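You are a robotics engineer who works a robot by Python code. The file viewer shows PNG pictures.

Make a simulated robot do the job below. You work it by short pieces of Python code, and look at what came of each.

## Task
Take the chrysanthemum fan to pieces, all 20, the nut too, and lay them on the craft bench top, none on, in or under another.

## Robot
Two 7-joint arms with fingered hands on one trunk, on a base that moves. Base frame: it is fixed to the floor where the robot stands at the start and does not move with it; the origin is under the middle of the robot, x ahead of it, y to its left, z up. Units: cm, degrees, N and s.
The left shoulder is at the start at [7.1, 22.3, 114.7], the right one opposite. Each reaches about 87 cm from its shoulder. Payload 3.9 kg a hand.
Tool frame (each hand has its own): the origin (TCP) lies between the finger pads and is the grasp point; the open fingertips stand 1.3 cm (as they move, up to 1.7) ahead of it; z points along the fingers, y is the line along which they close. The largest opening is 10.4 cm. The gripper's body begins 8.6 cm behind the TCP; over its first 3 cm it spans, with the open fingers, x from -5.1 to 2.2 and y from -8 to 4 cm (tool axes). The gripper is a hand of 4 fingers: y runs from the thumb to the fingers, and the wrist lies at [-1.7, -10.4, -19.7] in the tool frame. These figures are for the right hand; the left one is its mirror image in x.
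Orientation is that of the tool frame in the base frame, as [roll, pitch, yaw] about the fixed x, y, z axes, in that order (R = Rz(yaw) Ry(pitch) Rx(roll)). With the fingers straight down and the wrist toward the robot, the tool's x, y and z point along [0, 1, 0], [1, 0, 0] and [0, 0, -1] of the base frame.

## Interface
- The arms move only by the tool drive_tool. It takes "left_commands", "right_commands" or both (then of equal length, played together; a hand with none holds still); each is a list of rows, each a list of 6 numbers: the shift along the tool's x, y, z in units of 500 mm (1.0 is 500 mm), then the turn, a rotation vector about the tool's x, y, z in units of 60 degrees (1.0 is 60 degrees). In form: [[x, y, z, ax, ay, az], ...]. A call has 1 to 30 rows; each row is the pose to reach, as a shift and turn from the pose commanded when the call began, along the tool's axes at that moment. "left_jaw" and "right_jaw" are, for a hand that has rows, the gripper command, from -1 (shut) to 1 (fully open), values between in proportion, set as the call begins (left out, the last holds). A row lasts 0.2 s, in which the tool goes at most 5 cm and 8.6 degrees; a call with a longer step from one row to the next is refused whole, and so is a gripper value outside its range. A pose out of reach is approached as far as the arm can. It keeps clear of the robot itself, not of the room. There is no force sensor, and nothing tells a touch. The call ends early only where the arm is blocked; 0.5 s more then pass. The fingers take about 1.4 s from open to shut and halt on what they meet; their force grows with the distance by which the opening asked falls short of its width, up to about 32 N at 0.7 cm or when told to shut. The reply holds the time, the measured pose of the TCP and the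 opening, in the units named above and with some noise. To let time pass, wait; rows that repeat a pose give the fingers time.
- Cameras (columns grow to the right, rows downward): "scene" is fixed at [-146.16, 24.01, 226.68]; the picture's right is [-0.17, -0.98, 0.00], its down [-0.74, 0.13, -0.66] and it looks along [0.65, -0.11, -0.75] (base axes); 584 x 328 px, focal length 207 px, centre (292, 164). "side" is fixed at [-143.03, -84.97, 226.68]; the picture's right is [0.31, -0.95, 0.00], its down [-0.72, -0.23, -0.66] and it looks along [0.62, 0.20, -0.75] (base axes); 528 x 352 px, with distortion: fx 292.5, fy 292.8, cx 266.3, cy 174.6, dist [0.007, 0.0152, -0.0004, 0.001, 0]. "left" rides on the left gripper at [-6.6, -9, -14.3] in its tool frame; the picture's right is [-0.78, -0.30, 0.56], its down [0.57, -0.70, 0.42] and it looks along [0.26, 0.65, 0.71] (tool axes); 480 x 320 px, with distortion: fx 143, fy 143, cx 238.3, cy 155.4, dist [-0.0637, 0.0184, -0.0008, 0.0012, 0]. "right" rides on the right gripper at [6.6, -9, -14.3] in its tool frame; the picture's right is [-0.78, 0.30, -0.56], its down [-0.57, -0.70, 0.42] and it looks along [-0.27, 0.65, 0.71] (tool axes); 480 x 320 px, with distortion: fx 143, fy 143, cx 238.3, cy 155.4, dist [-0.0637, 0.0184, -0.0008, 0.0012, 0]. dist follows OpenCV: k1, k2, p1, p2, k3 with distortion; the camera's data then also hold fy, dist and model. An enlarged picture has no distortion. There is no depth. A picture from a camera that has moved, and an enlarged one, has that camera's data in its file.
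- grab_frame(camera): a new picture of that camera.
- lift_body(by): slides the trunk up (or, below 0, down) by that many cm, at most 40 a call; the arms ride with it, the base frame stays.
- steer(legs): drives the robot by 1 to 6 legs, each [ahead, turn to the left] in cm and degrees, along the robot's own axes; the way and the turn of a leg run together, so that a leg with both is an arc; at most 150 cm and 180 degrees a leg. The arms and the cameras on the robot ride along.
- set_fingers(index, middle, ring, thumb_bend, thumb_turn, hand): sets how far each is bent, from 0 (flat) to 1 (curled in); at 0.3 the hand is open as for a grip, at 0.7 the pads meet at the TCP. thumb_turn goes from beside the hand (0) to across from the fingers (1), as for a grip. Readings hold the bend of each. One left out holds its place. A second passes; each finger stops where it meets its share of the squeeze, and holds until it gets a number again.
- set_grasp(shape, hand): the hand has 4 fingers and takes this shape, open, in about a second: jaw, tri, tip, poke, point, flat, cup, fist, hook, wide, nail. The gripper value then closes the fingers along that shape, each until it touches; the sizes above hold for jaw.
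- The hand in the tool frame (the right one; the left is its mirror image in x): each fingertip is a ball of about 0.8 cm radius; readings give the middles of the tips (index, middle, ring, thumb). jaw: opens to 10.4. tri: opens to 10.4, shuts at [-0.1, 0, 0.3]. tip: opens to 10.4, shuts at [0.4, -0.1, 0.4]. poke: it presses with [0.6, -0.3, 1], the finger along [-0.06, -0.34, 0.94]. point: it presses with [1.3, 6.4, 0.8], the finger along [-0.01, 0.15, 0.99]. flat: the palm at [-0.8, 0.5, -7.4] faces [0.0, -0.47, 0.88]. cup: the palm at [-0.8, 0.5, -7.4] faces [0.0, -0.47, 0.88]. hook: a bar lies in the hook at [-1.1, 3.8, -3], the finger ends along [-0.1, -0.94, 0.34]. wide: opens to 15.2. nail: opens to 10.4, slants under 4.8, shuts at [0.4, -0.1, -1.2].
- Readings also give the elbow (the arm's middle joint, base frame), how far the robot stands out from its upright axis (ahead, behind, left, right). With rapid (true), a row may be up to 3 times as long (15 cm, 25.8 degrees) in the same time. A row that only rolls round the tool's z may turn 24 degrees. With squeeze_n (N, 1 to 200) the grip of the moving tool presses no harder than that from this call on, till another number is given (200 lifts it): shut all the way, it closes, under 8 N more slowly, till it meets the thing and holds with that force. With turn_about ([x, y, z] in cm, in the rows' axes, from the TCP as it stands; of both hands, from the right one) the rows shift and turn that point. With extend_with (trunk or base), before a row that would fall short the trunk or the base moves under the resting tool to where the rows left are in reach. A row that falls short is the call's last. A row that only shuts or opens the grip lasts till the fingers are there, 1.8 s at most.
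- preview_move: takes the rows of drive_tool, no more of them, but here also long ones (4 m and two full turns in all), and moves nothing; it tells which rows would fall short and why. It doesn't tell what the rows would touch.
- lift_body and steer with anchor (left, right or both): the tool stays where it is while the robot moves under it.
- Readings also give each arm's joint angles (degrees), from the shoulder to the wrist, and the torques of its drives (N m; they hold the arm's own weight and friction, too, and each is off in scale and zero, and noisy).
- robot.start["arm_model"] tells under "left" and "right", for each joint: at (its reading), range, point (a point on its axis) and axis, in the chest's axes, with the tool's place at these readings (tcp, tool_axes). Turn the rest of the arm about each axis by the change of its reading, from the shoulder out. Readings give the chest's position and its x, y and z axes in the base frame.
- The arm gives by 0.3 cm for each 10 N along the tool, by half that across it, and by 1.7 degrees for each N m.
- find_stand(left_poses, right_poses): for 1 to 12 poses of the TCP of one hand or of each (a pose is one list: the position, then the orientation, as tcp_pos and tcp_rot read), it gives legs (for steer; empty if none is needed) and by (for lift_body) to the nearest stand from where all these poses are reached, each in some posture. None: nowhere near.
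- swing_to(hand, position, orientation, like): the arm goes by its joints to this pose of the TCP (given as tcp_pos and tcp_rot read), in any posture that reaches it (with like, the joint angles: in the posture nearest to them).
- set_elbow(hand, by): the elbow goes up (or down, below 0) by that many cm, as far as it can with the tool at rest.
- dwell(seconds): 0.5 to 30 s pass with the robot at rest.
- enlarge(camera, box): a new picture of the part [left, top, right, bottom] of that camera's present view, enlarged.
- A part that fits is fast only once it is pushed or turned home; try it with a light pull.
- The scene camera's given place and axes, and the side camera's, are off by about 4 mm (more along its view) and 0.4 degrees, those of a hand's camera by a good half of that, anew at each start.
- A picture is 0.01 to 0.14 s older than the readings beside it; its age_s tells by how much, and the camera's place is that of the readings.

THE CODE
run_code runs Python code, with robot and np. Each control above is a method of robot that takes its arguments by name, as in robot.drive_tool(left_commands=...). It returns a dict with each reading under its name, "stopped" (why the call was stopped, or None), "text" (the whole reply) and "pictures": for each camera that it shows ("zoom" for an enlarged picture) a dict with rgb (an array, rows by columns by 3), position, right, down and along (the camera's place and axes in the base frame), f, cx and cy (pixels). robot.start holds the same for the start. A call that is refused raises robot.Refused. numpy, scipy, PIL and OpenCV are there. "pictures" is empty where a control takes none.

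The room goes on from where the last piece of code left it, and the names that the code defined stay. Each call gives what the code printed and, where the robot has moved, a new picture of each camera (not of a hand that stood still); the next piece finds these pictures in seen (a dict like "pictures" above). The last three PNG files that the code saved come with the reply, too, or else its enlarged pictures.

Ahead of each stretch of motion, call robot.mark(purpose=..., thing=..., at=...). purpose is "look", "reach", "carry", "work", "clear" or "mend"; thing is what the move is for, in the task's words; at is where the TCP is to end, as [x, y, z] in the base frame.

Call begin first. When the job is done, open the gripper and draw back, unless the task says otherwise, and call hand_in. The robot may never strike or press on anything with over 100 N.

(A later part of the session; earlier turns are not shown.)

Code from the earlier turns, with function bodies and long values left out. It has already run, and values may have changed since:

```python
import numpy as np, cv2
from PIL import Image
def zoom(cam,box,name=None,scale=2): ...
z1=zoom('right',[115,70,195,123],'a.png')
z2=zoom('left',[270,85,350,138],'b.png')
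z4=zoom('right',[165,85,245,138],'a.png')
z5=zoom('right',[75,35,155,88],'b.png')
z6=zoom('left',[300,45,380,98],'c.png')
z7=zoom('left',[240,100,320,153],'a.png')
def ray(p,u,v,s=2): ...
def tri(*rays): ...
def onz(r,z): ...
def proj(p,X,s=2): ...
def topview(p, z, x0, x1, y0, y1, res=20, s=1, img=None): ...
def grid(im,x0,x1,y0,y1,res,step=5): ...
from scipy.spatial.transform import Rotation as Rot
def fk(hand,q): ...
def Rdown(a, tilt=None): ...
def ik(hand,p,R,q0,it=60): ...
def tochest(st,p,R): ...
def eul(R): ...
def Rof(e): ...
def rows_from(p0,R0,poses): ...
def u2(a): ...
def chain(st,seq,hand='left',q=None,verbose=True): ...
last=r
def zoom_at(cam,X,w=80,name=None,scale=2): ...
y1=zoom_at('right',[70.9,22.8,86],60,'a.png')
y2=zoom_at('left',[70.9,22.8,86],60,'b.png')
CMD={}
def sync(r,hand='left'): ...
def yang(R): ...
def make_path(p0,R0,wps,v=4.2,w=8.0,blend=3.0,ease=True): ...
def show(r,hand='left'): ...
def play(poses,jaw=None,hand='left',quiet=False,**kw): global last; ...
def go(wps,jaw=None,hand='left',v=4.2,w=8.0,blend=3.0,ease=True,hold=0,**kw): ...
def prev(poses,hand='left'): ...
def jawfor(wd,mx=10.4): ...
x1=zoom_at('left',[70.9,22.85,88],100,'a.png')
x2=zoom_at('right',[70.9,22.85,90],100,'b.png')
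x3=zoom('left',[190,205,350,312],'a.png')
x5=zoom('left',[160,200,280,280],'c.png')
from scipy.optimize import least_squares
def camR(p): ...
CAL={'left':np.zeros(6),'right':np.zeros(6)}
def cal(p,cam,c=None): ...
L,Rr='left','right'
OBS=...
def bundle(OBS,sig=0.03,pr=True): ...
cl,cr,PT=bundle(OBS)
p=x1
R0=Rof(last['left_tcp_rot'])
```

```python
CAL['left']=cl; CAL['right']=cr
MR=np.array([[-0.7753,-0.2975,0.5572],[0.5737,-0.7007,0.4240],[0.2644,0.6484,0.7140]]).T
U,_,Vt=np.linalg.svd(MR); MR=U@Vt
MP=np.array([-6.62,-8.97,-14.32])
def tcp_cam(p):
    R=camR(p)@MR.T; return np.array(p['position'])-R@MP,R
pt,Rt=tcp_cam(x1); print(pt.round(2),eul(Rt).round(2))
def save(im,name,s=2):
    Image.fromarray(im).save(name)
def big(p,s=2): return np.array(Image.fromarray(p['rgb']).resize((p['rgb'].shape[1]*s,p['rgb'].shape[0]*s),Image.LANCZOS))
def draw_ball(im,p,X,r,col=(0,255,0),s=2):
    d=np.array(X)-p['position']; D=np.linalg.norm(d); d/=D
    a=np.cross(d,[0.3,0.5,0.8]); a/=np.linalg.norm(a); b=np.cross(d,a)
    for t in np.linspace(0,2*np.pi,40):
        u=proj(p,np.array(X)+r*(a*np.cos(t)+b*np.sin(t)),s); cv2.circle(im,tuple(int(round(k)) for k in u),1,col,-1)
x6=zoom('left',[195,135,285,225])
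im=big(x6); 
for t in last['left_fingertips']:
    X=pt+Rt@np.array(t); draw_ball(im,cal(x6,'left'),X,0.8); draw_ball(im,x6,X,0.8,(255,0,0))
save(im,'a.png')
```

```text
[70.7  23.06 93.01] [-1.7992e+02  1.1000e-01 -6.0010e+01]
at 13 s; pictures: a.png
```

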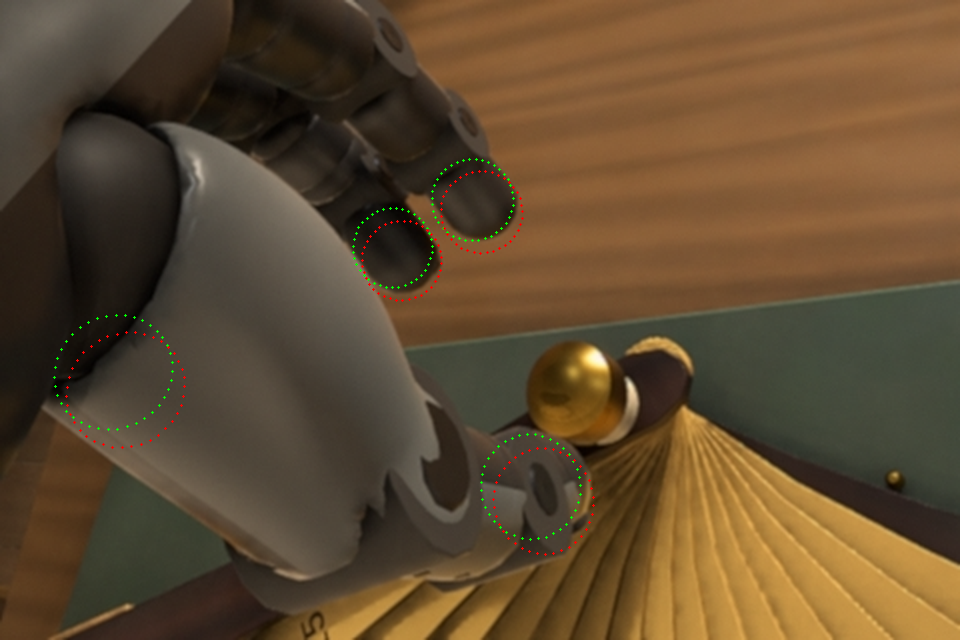

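```python
LOG=[]
def logpose(tag=''):
    p=last['pictures'].get('left') or robot.grab_frame(camera='left')['pictures']['left']
    pc,Rc=tcp_cam(p); LOG.append((tag,CMD['left'][0].copy(),np.array(last['left_tcp_pos']),pc))
    print(tag,'cmd',CMD['left'][0].round(2),'read-cmd',(np.array(last['left_tcp_pos'])-CMD['left'][0]).round(2),'cam-cmd',(pc-CMD['left'][0]).round(2),'rot',np.degrees(Rot.from_matrix(Rc@CMD['left'][1].T).as_rotvec()).round(2))
    return pc,Rc
CMD['left']=(np.array([70.7,22.94,93.0]),Rdown(-150))
NUT=np.array([70.75,22.87]); GO=np.array([0.15,0.05,0])
def nutpose(a,z):
    R=Rdown(a); return (np.r_[NUT,z]-R@GO,R)
go([nutpose(-150,88.8)],v=2.0); logpose('down')
n0=zoom_at('left',[*NUT,88.3],70,'a.png')
play([CMD['left']],jaw=-1,squeeze_n=18); logpose('shut')
n1=zoom_at('left',[*NUT,88.3],70,'b.png')
```

```text
t 14.0 stop None pos [70.96, 22.81, 88.75] rot [-179.8, 0.0, -60.0] w 4.04 tips [[-0.87, 2.7, 0.38], [1.14, 2.89, 0.39], [2.98, -0.71, -5.34], [0.0, -2.93, 0.29]] q [45.7, 51.0, -42.1, 88.4, 103.5, -100.9, -96.7] cz 120.88
down cmd [70.72 23.02 88.8 ] read-cmd [ 0.24 -0.21 -0.05] cam-cmd [ 0.37 -0.06  0.12] rot [ 0.02 -0.01  0.13]
t 15.7 stop None pos [70.87, 22.9, 88.83] rot [-179.7, -0.1, -60.1] w 1.15 tips [[-0.81, 1.14, 0.41], [1.16, 1.14, 0.46], [2.98, -0.69, -5.48], [0.12, -1.21, 0.2]] q [45.6, 51.1, -42.0, 88.5, 103.5, -100.9, -96.7] cz 120.88
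shut cmd [70.72 23.02 88.8 ] read-cmd [ 0.15 -0.12  0.03] cam-cmd [ 0.33 -0.06  0.17] rot [-0.03 -0.07  0.08]
at 16 s; pictures: scene, left, side, a.png, b.png
```

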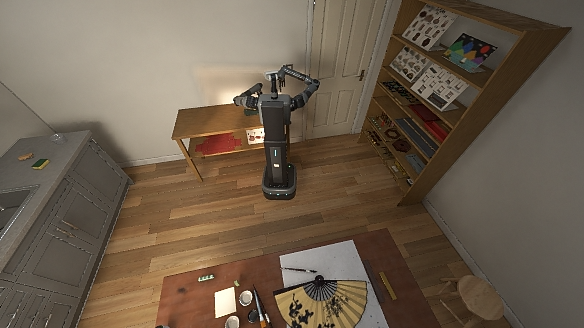

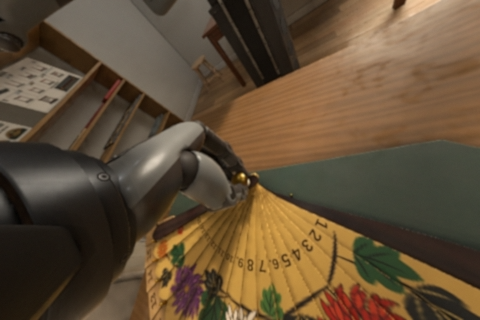

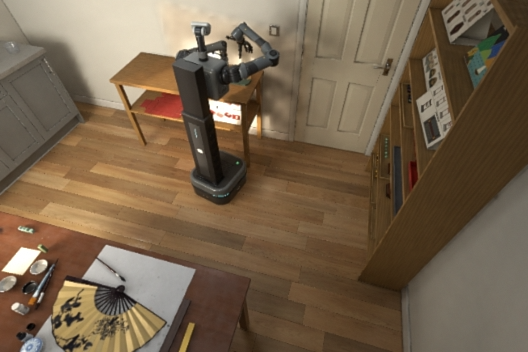

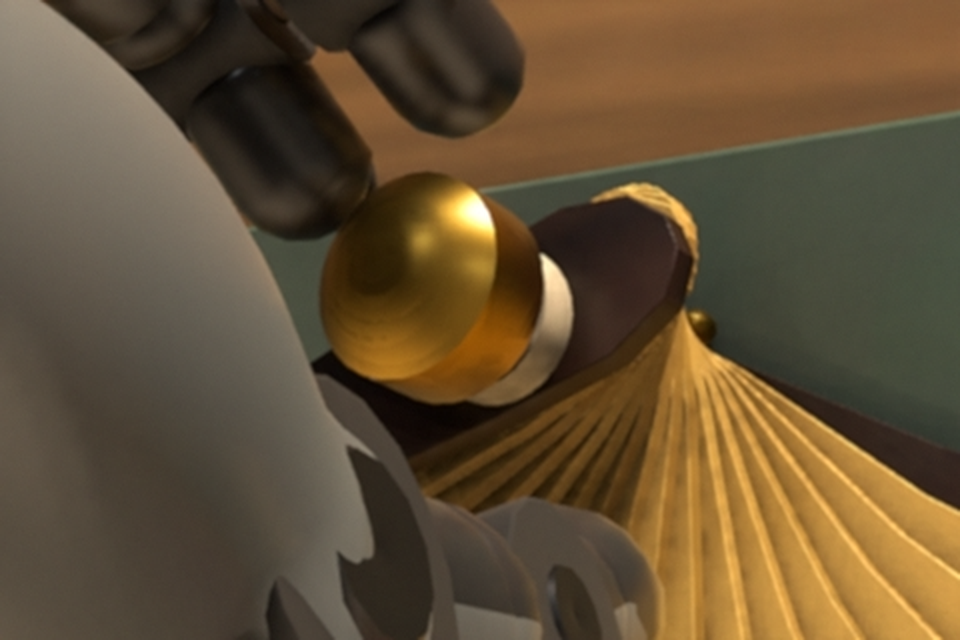

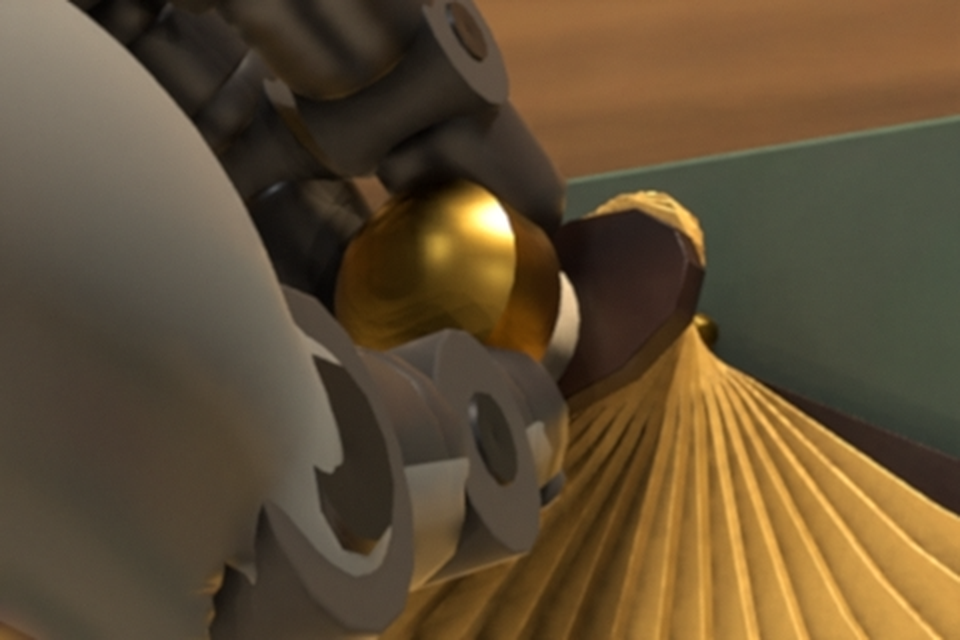

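```python
def draw_circ(im,p,C,r,col=(0,255,0),s=2,n=48):
    for t in np.linspace(0,2*np.pi,n):
        u=proj(p,np.array(C)+r*np.array([np.cos(t),np.sin(t),0]),s); cv2.circle(im,tuple(int(round(k)) for k in u),1,col,-1)
c0=cal(n0,'left'); c1=cal(n1,'left')
print(onz(ray(c0,409,276),88.94), onz(ray(c1,426,285),88.94))
print(tri(ray(c0,409,276),ray(cal(y1,'right'),436,235),ray(cal(z1,'right'),454,259)))
im=big(n0); C=onz(ray(c0,409,276),88.94)
for z,rr in ((88.94,1.01),(88.0,1.01),(87.3,0.8)): draw_circ(im,c0,[C[0],C[1],z],rr)
save(im,'a.png')
im=big(n1); pc,Rc=tcp_cam(n1)
for t in last['left_fingertips']: draw_ball(im,c1,pc+Rc@np.array(t),0.8)
save(im,'b.png')
print(Rc.T@(onz(ray(c1,426,285),88.94)-pc))
o1=zoom_at('right',[*NUT,88.3],60,'c.png')
print(last['text'])
```

```text
[70.74 22.71 88.94] [70.78 22.88 88.94]
(array([70.71, 22.85, 89.05]), [0.09, 0.06, 0.03])
[-0.0597628   0.27955253  0.03005108]
clock: 15.7
left_tcp_pos: [70.87, 22.9, 88.83]
left_tcp_rot: [-179.7, -0.1, -60.1]
left_gripper_width: 1.15
left_shape: tri
left_bend: [0.68, 0.67, 0.96, 0.65, 1.0]
left_fingertips: [[-0.81, 1.14, 0.41], [1.16, 1.14, 0.46], [2.98, -0.69, -5.48], [0.12, -1.21, 0.2]]
left_joint angles: [45.6, 51.1, -42.0, 88.5, 103.5, -100.9, -96.7]
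left_joint torques: [14.53, 5.29, 10.24, 0.94, -0.22, -0.03, -0.03]
left_elbow: [52.04, 47.28, 110.39]
right_tcp_pos: [65.47, 0.81, 112.91]
right_tcp_rot: [180.0, 0.0, 78.4]
right_gripper_width: 10.38
right_shape: jaw
right_bend: [0.3, 0.3, 0.3, 0.3, 0.98]
right_fingertips: [[1.22, 5.87, 0.22], [-1.12, 5.98, 0.41], [-3.49, 5.91, 0.04], [-0.05, -5.99, 0.12]]
right_joint angles: [83.7, 54.0, -53.8, 110.0, -114.0, 94.0, -110.7]
right_joint torques: [17.21, 4.58, 6.55, -2.4, -0.07, -0.28, 0.1]
right_elbow: [41.99, -30.06, 126.22]
left joints allow a turn about the tool's z of: [100.0, -190.0]
trunk travel left (down, up): [-66.1, 27.9]
robot x, y, heading: [16.44, 13.24, -11.7]
stands out: [65.9, 24.2, 48.5, 43.6]
chest position: [16.33, 12.81, 120.88]
chest axes: [[0.9794, -0.2019, 0.0], [0.2019, 0.9794, 0.0001], [0.0, -0.0001, 1.0]]
at 16 s; pictures: a.png, b.png, c.png
```

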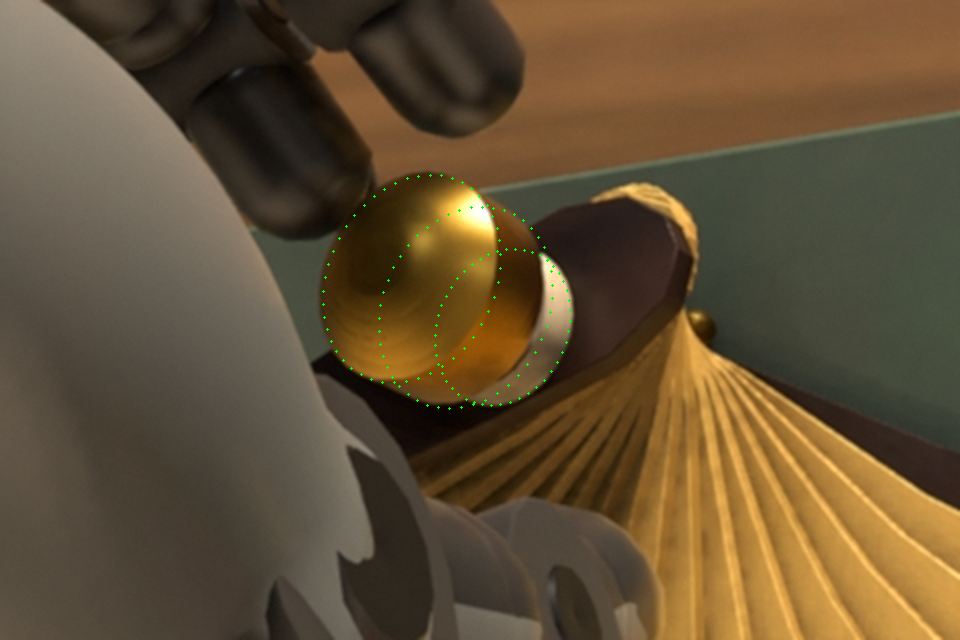

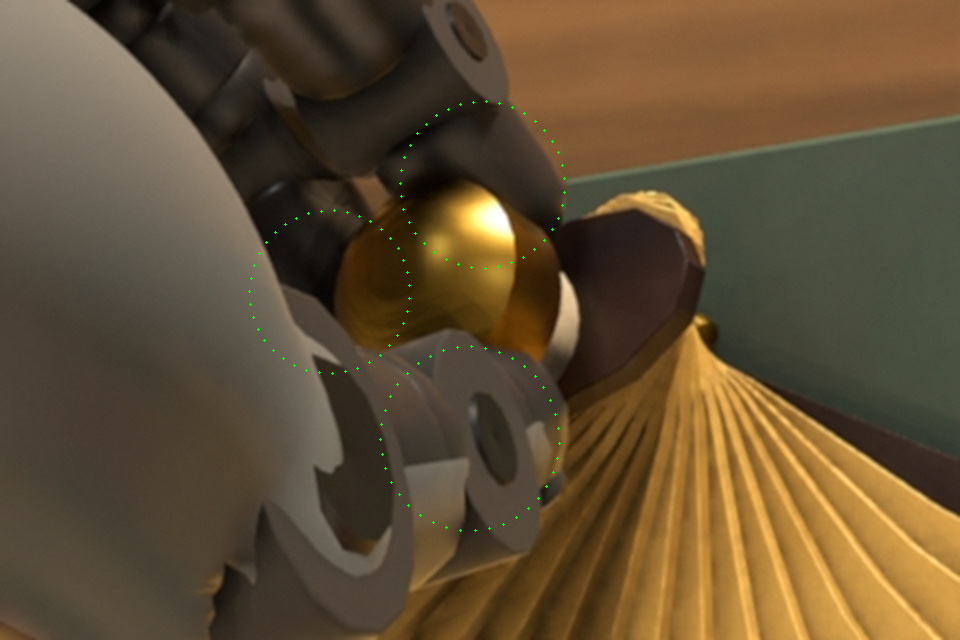

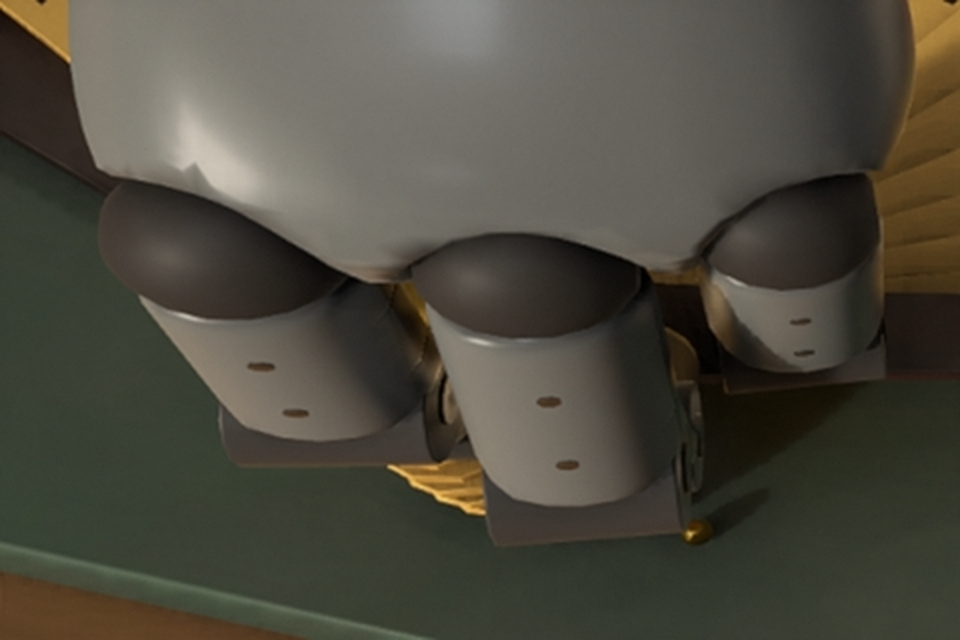

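```python
GO=np.array([0.08,0.2,0])
CMD['left']=nutpose(-150,88.85)
print(CMD['left'][0])
def arc(a0,a1,z0,z1,step=8.4):
    n=int(np.ceil(abs(a1-a0)/step+0.9)); st=np.ones(n); st[0]=0.55; st[-1]=0.55
    t=np.cumsum(st)/st.sum()
    return [nutpose(a0+(a1-a0)*k,z0+(z1-z0)*k) for k in t]
robot.mark(purpose='work',thing='unscrew the nut',at=[70.75,22.87,88.9])
play(arc(-150,30,88.85,88.9)); logpose('turn1')
n2=zoom_at('left',[*NUT,88.0],70,'a.png')
o2=zoom_at('right',[*NUT,88.0],60,'b.png')
```

```text
[70.88320508 23.03928203 88.85      ]
t 20.8 stop None pos [70.55, 22.7, 89.32] rot [179.9, 0.8, 119.9] w 0.0 tips [[-0.76, -0.07, 0.11], [1.13, 0.42, 0.29], [3.06, -0.42, -6.4], [0.05, 0.36, -0.08]] q [17.9, 39.6, -40.2, 121.8, 4.5, -105.2, 88.8] cz 120.92
turn1 cmd [70.62 22.7  88.9 ] read-cmd [-0.07 -0.    0.42] cam-cmd [-0.04 -0.1   0.48] rot [-0.55 -0.6   0.07]
at 21 s; pictures: scene, left, side, a.png, b.png
```

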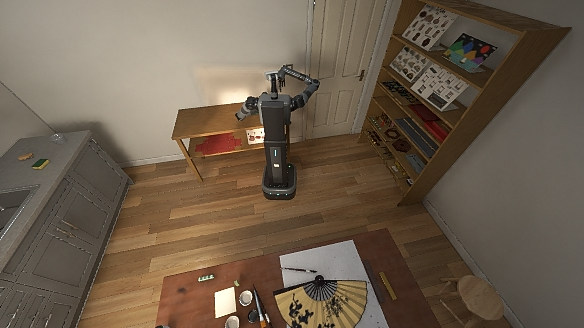

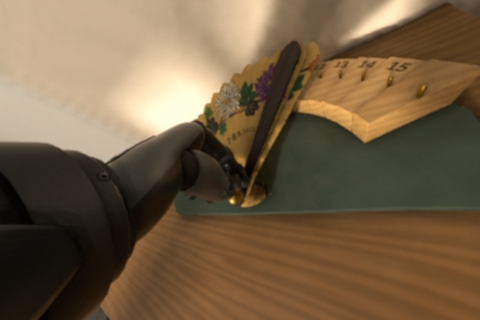

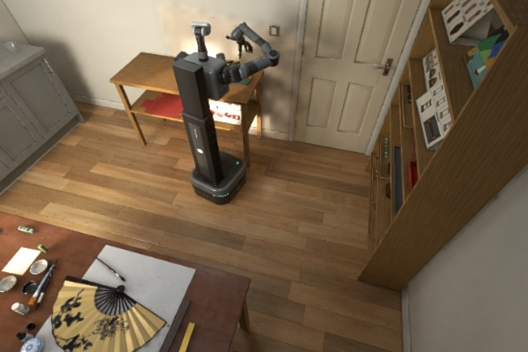

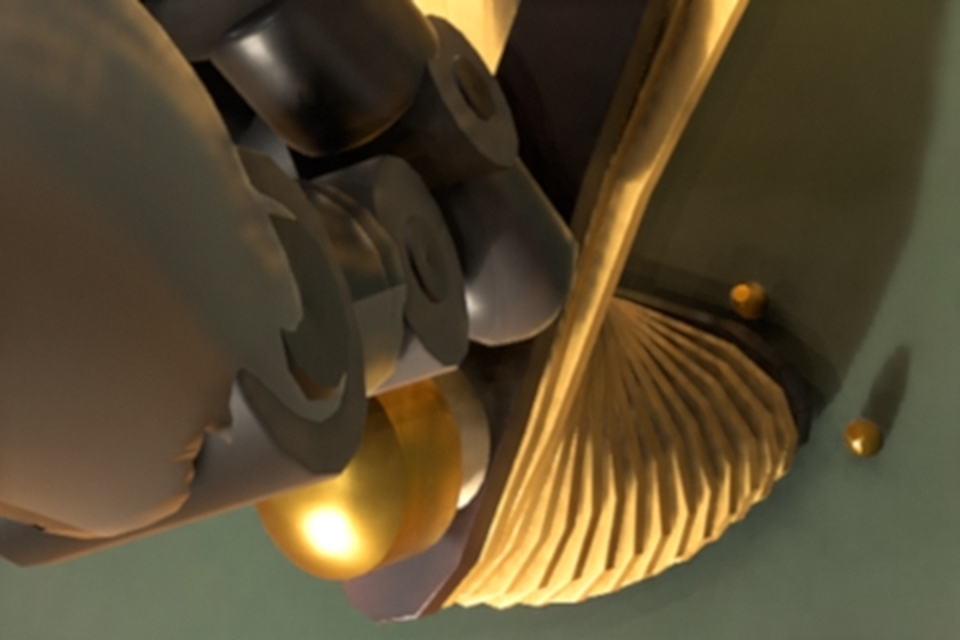

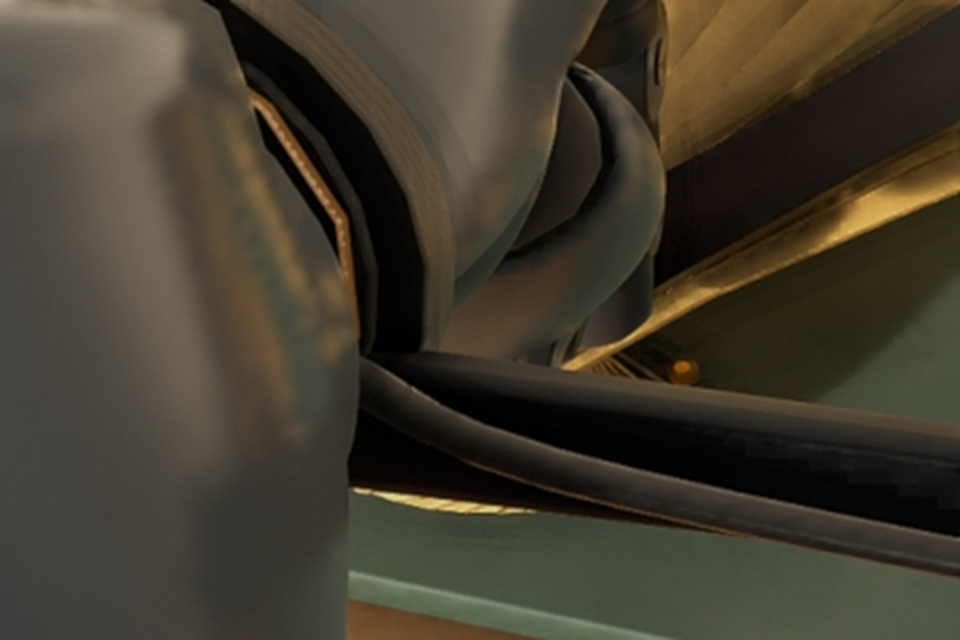

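```python
m1=zoom('left',[150,20,390,230],'a.png')
m2=zoom('right',[0,60,240,220],'b.png')
m3=zoom('left',[190,130,310,210],'c.png')
print(last['text'])
```

```text
clock: 20.8
left_tcp_pos: [70.55, 22.7, 89.32]
left_tcp_rot: [179.9, 0.8, 119.9]
left_gripper_width: 0.0
left_shape: tri
left_bend: [0.73, 0.71, 1.0, 0.73, 1.0]
left_fingertips: [[-0.76, -0.07, 0.11], [1.13, 0.42, 0.29], [3.06, -0.42, -6.4], [0.05, 0.36, -0.08]]
left_joint angles: [17.9, 39.6, -40.2, 121.8, 4.5, -105.2, 88.8]
left_joint torques: [6.57, 1.72, 4.26, 2.46, 0.24, -0.25, -0.1]
left_elbow: [41.98, 47.24, 99.06]
right_tcp_pos: [65.45, 0.83, 112.92]
right_tcp_rot: [180.0, 0.0, 78.4]
right_gripper_width: 10.38
right_shape: jaw
right_bend: [0.3, 0.3, 0.3, 0.3, 0.98]
right_fingertips: [[1.22, 5.87, 0.22], [-1.12, 5.98, 0.41], [-3.49, 5.91, 0.04], [-0.05, -5.99, 0.12]]
right_joint angles: [83.8, 54.0, -53.8, 110.0, -113.9, 94.1, -110.8]
right_joint torques: [17.01, 4.83, 6.68, -2.37, -0.02, -0.28, 0.12]
right_elbow: [41.93, -29.89, 126.12]
left joints allow a turn about the tool's z of: [280.0, -10.0]
trunk travel left (down, up): [-66.1, 27.9]
robot x, y, heading: [16.44, 13.24, -11.7]
stands out: [58.2, 24.2, 46.3, 43.6]
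chest position: [16.4, 13.03, 120.92]
chest axes: [[0.9794, -0.2017, 0.0002], [0.2017, 0.9794, 0.0], [-0.0002, 0.0001, 1.0]]
at 21 s; pictures: a.png, b.png, c.png
```

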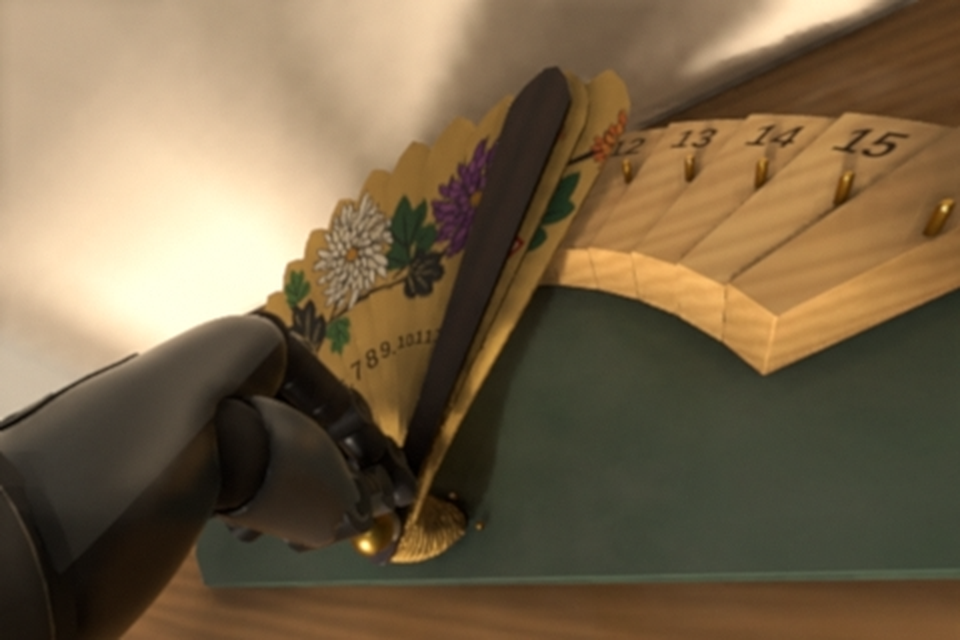

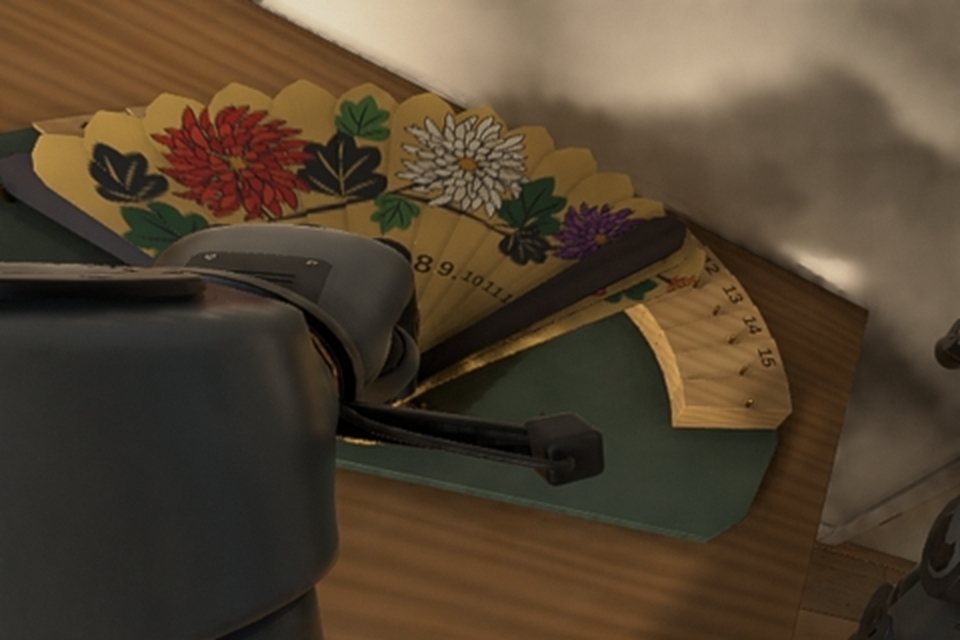

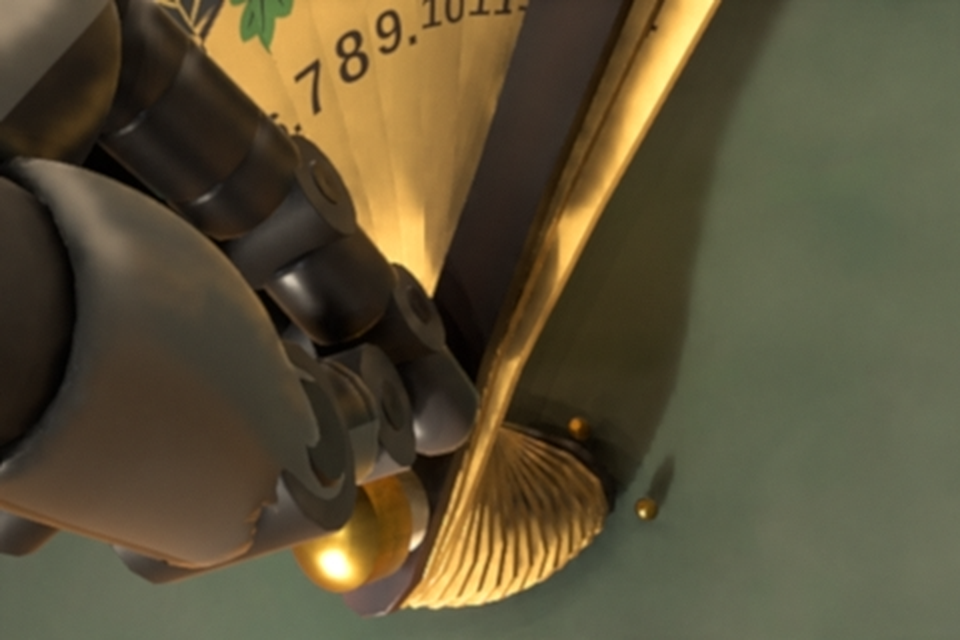

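```python
cm1=cal(m1,'left'); cm2=cal(m2,'right'); cn2=cal(n2,'left')
Q={}
for nm,a,b in [('white',(352,254),(467,163)),('purple',(478,196),(598,238)),('gtip',(553,67),(686,220)),('dot9',(409,353),(461,277)),('leaf5',(296,290),(363,120)),('pin16',(947,204),(752,403)),('pin15',(848,176),(744,369))]:
    Q[nm]=tri(ray(cm1,*a),ray(cm2,*b)); print(nm,Q[nm])
print('white before',tri(ray(z1,769,119),ray(z2,149,132)))
print('purple before',PT['purple'],'dot9',PT['dot9'])
for z in (88.5,89,89.5): print(z,onz(ray(cn2,331,488),z))
print('ballA',onz(ray(cn2,862,437),83.16))
A=np.array([Q[k][0] for k in ('white','purple','dot9')]); B=np.array([tri(ray(z1,769,119),ray(z2,149,132))[0]+[0,0.05,-0.15],PT['purple'],PT['dot9']])
Rk,_=Rot.align_vectors(A-A.mean(0),B-B.mean(0)); print(np.degrees(Rk.as_rotvec()),'nut->',Rk.apply(np.array([70.75,22.87,88.94])-B.mean(0))+A.mean(0),'base->',Rk.apply(np.array([70.75,22.87,83.1])-B.mean(0))+A.mean(0))
```

```text
white (array([85.86, 26.97, 90.27]), [0.1, 0.1])
purple (array([84.42, 18.17, 91.34]), [0.02, 0.02])
gtip (array([88.08, 14.1 , 93.21]), [0.04, 0.04])
dot9 (array([80.04, 24.24, 86.46]), [0.07, 0.07])
leaf5 (array([85.66, 32.55, 89.6 ]), [0.16, 0.16])
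pin16 (array([79.36,  4.13, 87.89]), [0.12, 0.12])
pin15 (array([81.81,  5.68, 87.9 ]), [0.07, 0.07])
white before (array([87.27, 23.95, 85.42]), [0.15, 0.15])
purple before [84.77965601 15.19737407 86.21078245] dot9 [79.57911014 22.10273556 85.44646202]
88.5 [68.75 23.83 88.5 ]
89 [68.66 23.46 89.  ]
89.5 [68.56 23.08 89.5 ]
ballA [70.54 20.7  83.16]
[ -8.05698044 -35.76683448   8.05701906] nut-> [70.74502287 23.53602004 84.08601204] base-> [74.19107809 23.01958355 79.39947848]
at 21 s; pictures: none, as the robot has not moved
```

```python
cm3=cal(m3,'left')
red=tri(ray(cal(z5,'right'),835,362),ray(cal(z7,'left'),342,207)); white=tri(ray(cal(z1,'right'),769,119),ray(cal(z2,'left'),149,132)); print(red,white)
M=[(white[0],cm2,467,163),(white[0],cm1,352,254),(PT['purple'],cm2,598,238),(PT['purple'],cm1,478,196),(PT['dot9'],cm2,461,277),(PT['dot9'],cm3,412,41),(red[0],cm2,236,162),(np.array([70.75,22.87,88.94]),cn2,331,488),(PT['dot6'],cm3,297,128)]
B0=np.array([70.75,22.87,83.1])
def rs(x):
    R=Rot.from_rotvec(np.radians(x[3:]))
    return np.ravel([np.cross(R.apply(X-B0)+B0+x[:3]-ray(p,u,v)[0],ray(p,u,v)[1]) for X,p,u,v in M])
s=least_squares(rs,np.r_[0,0,0,0,-20,0.]); print(s.x.round(2),np.abs(s.fun).max())
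print('nut',Rot.from_rotvec(np.radians(s.x[3:])).apply([0,0,5.84])+B0+s.x[:3])
print('pin16 now',onz(ray(cm2,752,403),88.0),onz(ray(cm1,947,204),88.0),'was',PT['pin16'])
print('rest corner now',onz(ray(cm2,792,412),87.0),'was',PT['restc'])
print('ballD now',onz(ray(cal(o2,'right'),682,371),83.16),onz(ray(cn2,747,298),83.16),'was',onz(ray(cal(y1,'right'),594,354),83.16))
print('ballA at grip',onz(ray(cal(o1,'right'),697,531),83.16),PT['ballA'])
```

```text
(array([82.6 , 34.06, 84.16]), [0.01, 0.01]) (array([87.21, 24.14, 85.19]), [0.06, 0.06])
[ 4.700e-01  4.100e-01  2.000e-02 -6.820e+00 -2.086e+01  6.250e+00] 0.3559783595603765
nut [69.11006993 23.84365078 88.54127617]
pin16 now [79.19  4.07 88.  ] [79.39  4.24 88.  ] was [78.30400125  4.20855964 88.00961219]
rest corner now [80.42  0.71 87.  ] was [79.37197495  0.79940111 86.99926503]
ballD now [72.3  22.09 83.16] [72.15 22.2  83.16] was [71.61 22.2  83.16]
ballA at grip [70.15 20.61 83.16] [70.05537836 20.73599855 83.16089139]
at 21 s; pictures: none, as the robot has not moved
```

```python
p0,R0=CMD['left']
d=np.array([0.95,-0.3,0])
end=np.r_[(p0+2.9*d)[:2],89.1]
robot.mark(purpose='mend',thing='let the tilted fan settle back on its jig',at=end.round(1).tolist())
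ps=[(np.r_[p0[:2],89.2],R0),(np.r_[(p0+0.1*d)[:2],89.45],R0)]
for t in np.linspace(0.1,1,10): ps.append((np.r_[(p0+2.9*t*d)[:2],89.45-0.35*t],R0))
play(ps); logpose('settle')
m1=zoom('left',[150,20,390,230],'a.png')
m2=zoom('right',[0,60,240,220],'b.png')
m3=zoom('left',[190,140,310,220],'c.png')
```

```text
t 23.7 stop None pos [73.37, 21.69, 89.08] rot [-179.9, 0.3, 120.0] w 0.0 tips [[-0.69, -0.03, 0.24], [1.1, 0.36, 0.2], [3.06, -0.42, -6.4], [0.05, 0.36, -0.08]] q [22.5, 37.8, -40.7, 115.5, 6.5, -103.7, 88.0] cz 120.95
settle cmd [73.37 21.83 89.1 ] read-cmd [-0.   -0.14 -0.02] cam-cmd [ 0.09 -0.06  0.16] rot [-0.26 -0.17 -0.04]
at 24 s; pictures: scene, left, side, a.png, b.png, c.png
```

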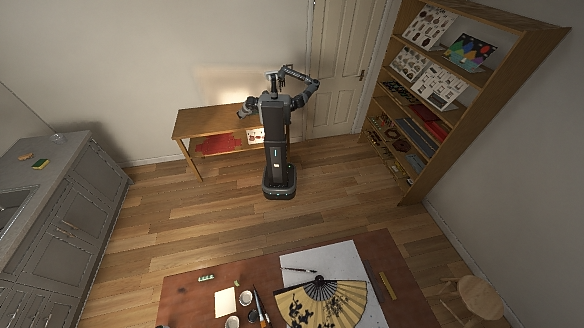

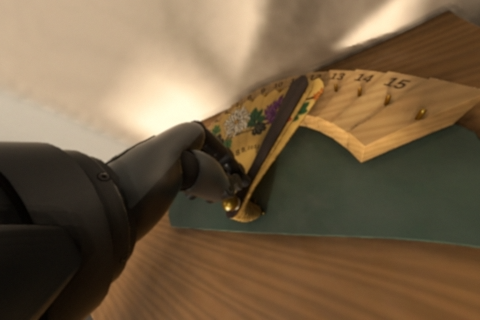

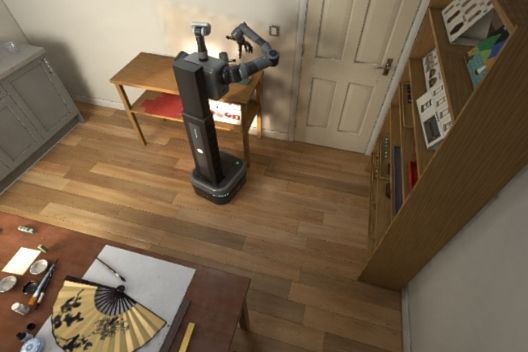

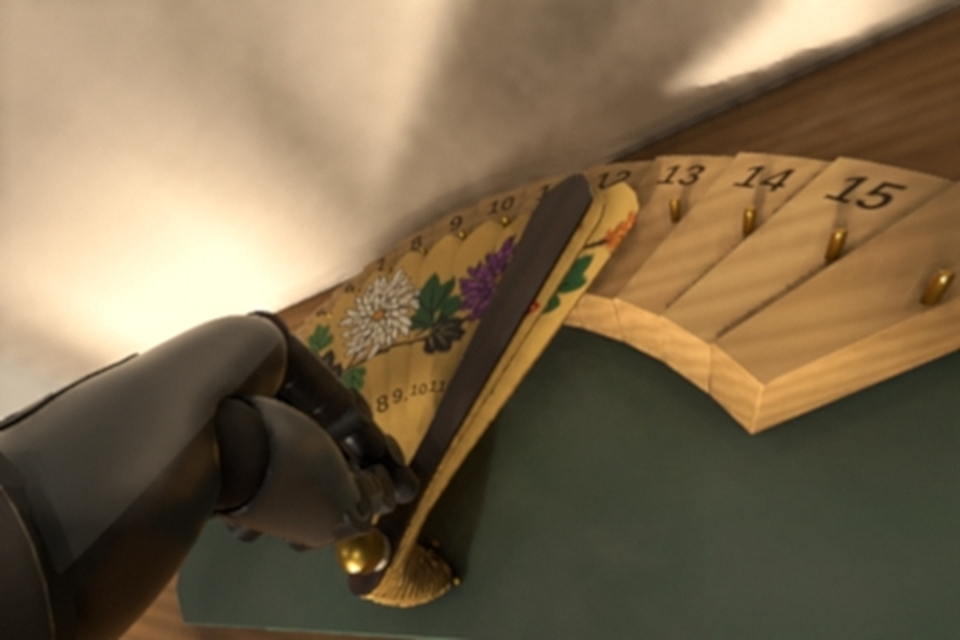

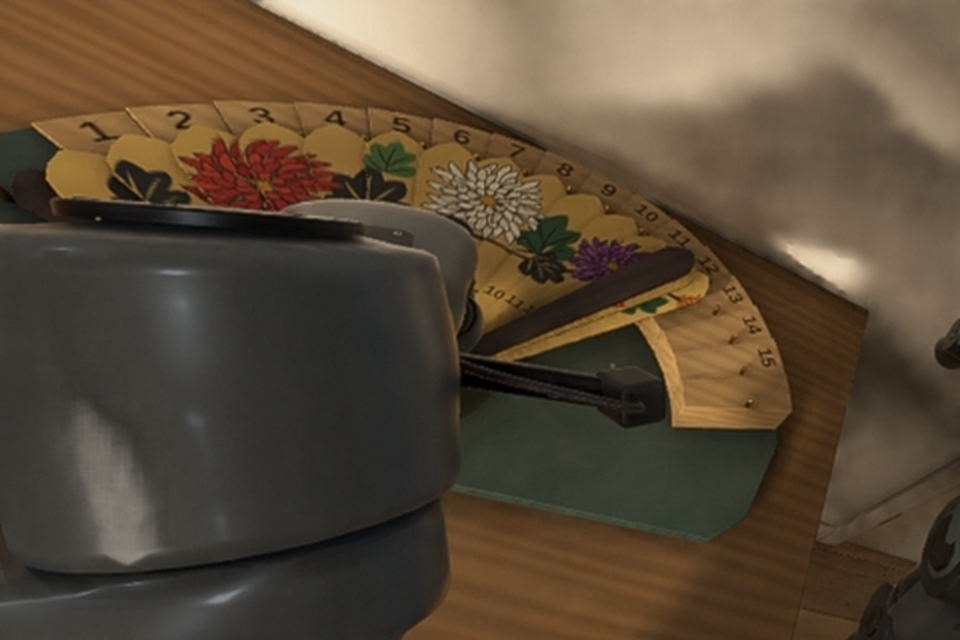

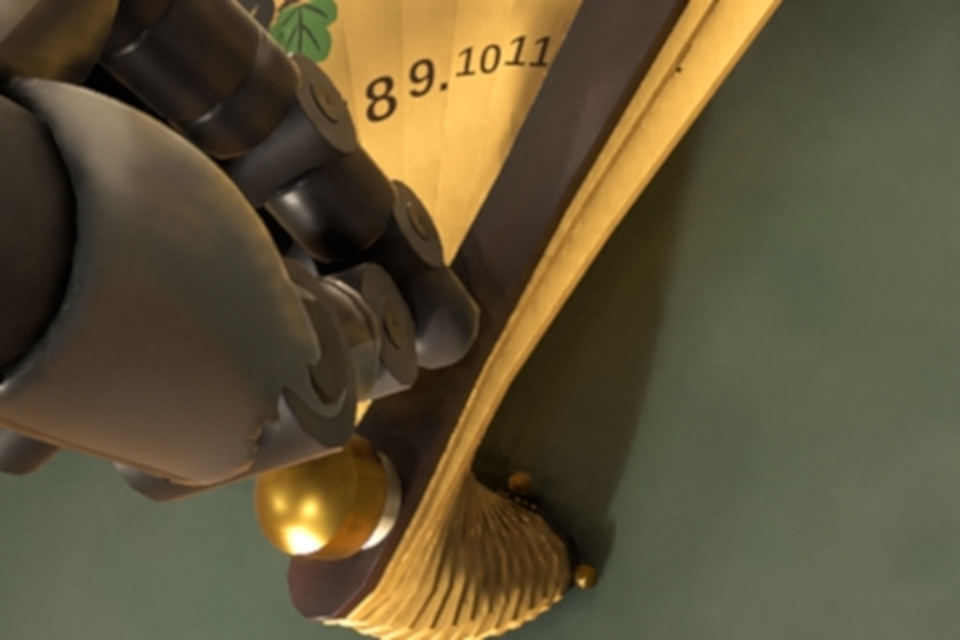

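```python
cm1=cal(m1,'left'); cm2=cal(m2,'right'); cm3=cal(m3,'left')
for z in (88.94,89.3): print('nut',z,onz(ray(cm3,299,500),z))
print('ballA',onz(ray(cm3,586,575),83.16),'ballD',onz(ray(cm3,519,483),83.16))
m4=zoom('right',[0,70,110,143],'a.png')
m5=zoom('right',[100,85,200,152],'b.png')
m6=zoom('left',[215,55,345,142],'c.png')
```

```text
nut 88.94 [70.84 23.2  88.94]
nut 89.3 [70.79 22.91 89.3 ]
ballA [70.65 20.88 83.16] ballD [72.22 22.41 83.16]
at 24 s; pictures: a.png, b.png, c.png
```

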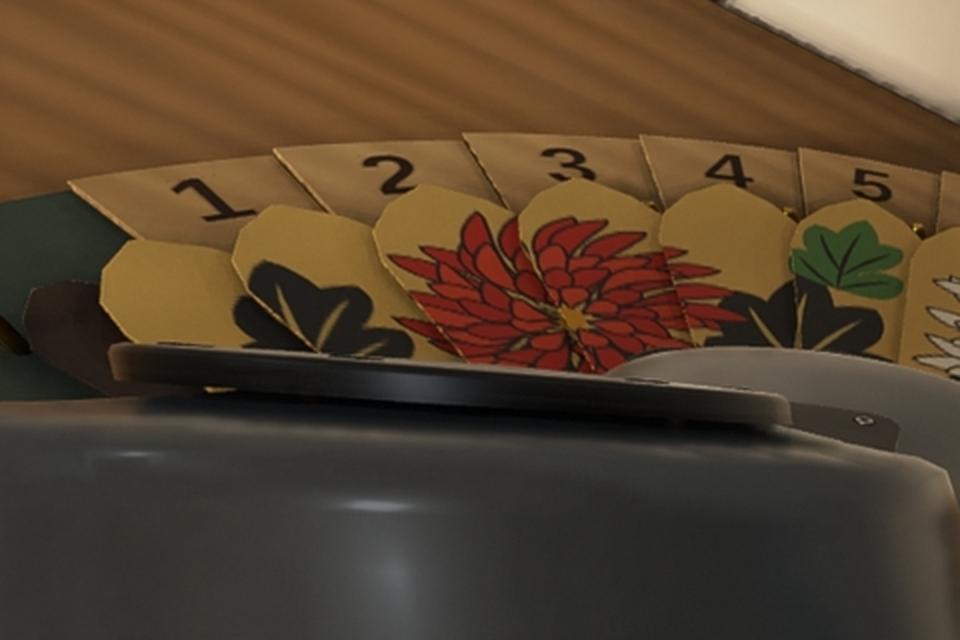

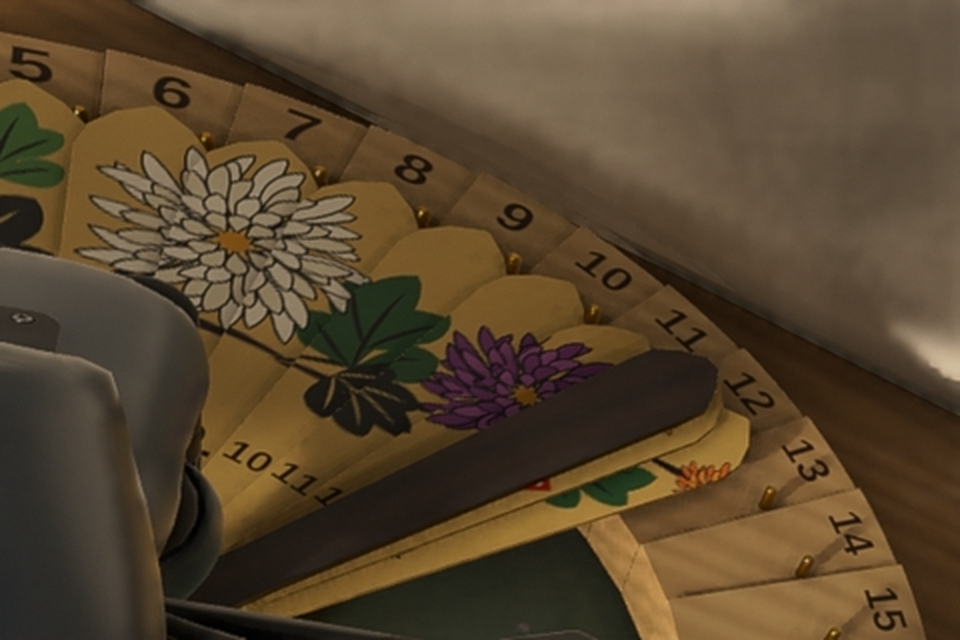

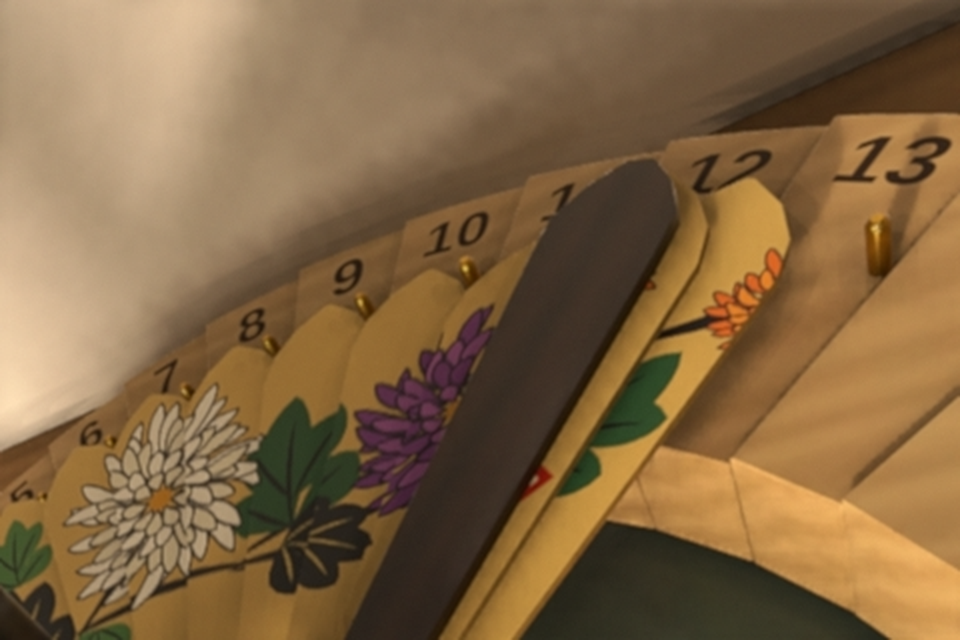

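```python
NUT=np.array([70.84,23.15])
robot.mark(purpose='mend',thing='grip the nut anew',at=[70.8,23.1,92.5])
p0,R0=CMD['left']
ps=[(p0+[0.1,0,1.2],R0),(p0+[0,0,2.4],R0)]
ps+=make_path(p0+[0,0,2.4],R0,[(np.r_[72,22.5,92.5],Rdown(-40)),nutpose(-110,92.5)],w=8.4,ease=False)
play(ps,jaw=jawfor(4.0)); logpose('hover')
h1=zoom_at('left',[*NUT,87.5],80,'a.png')
h2=zoom('left',[150,100,480,320],'b.png')
h3=zoom('right',[0,60,240,220],'c.png')
```

```text
t 28.1 stop None pos [70.75, 23.25, 92.52] rot [179.6, -0.2, -19.9] w 3.97 tips [[-0.93, 2.82, 0.45], [1.06, 2.8, 0.37], [3.0, -0.69, -5.4], [-0.04, -2.88, 0.28]] q [31.6, 60.2, -27.4, 105.0, 101.3, -82.4, -61.0] cz 120.9
hover cmd [70.83 23.37 92.5 ] read-cmd [-0.08 -0.12  0.02] cam-cmd [ 0.11 -0.06  0.02] rot [-0.38 -0.05  0.22]
at 28 s; pictures: scene, left, side, a.png, b.png, c.png
```

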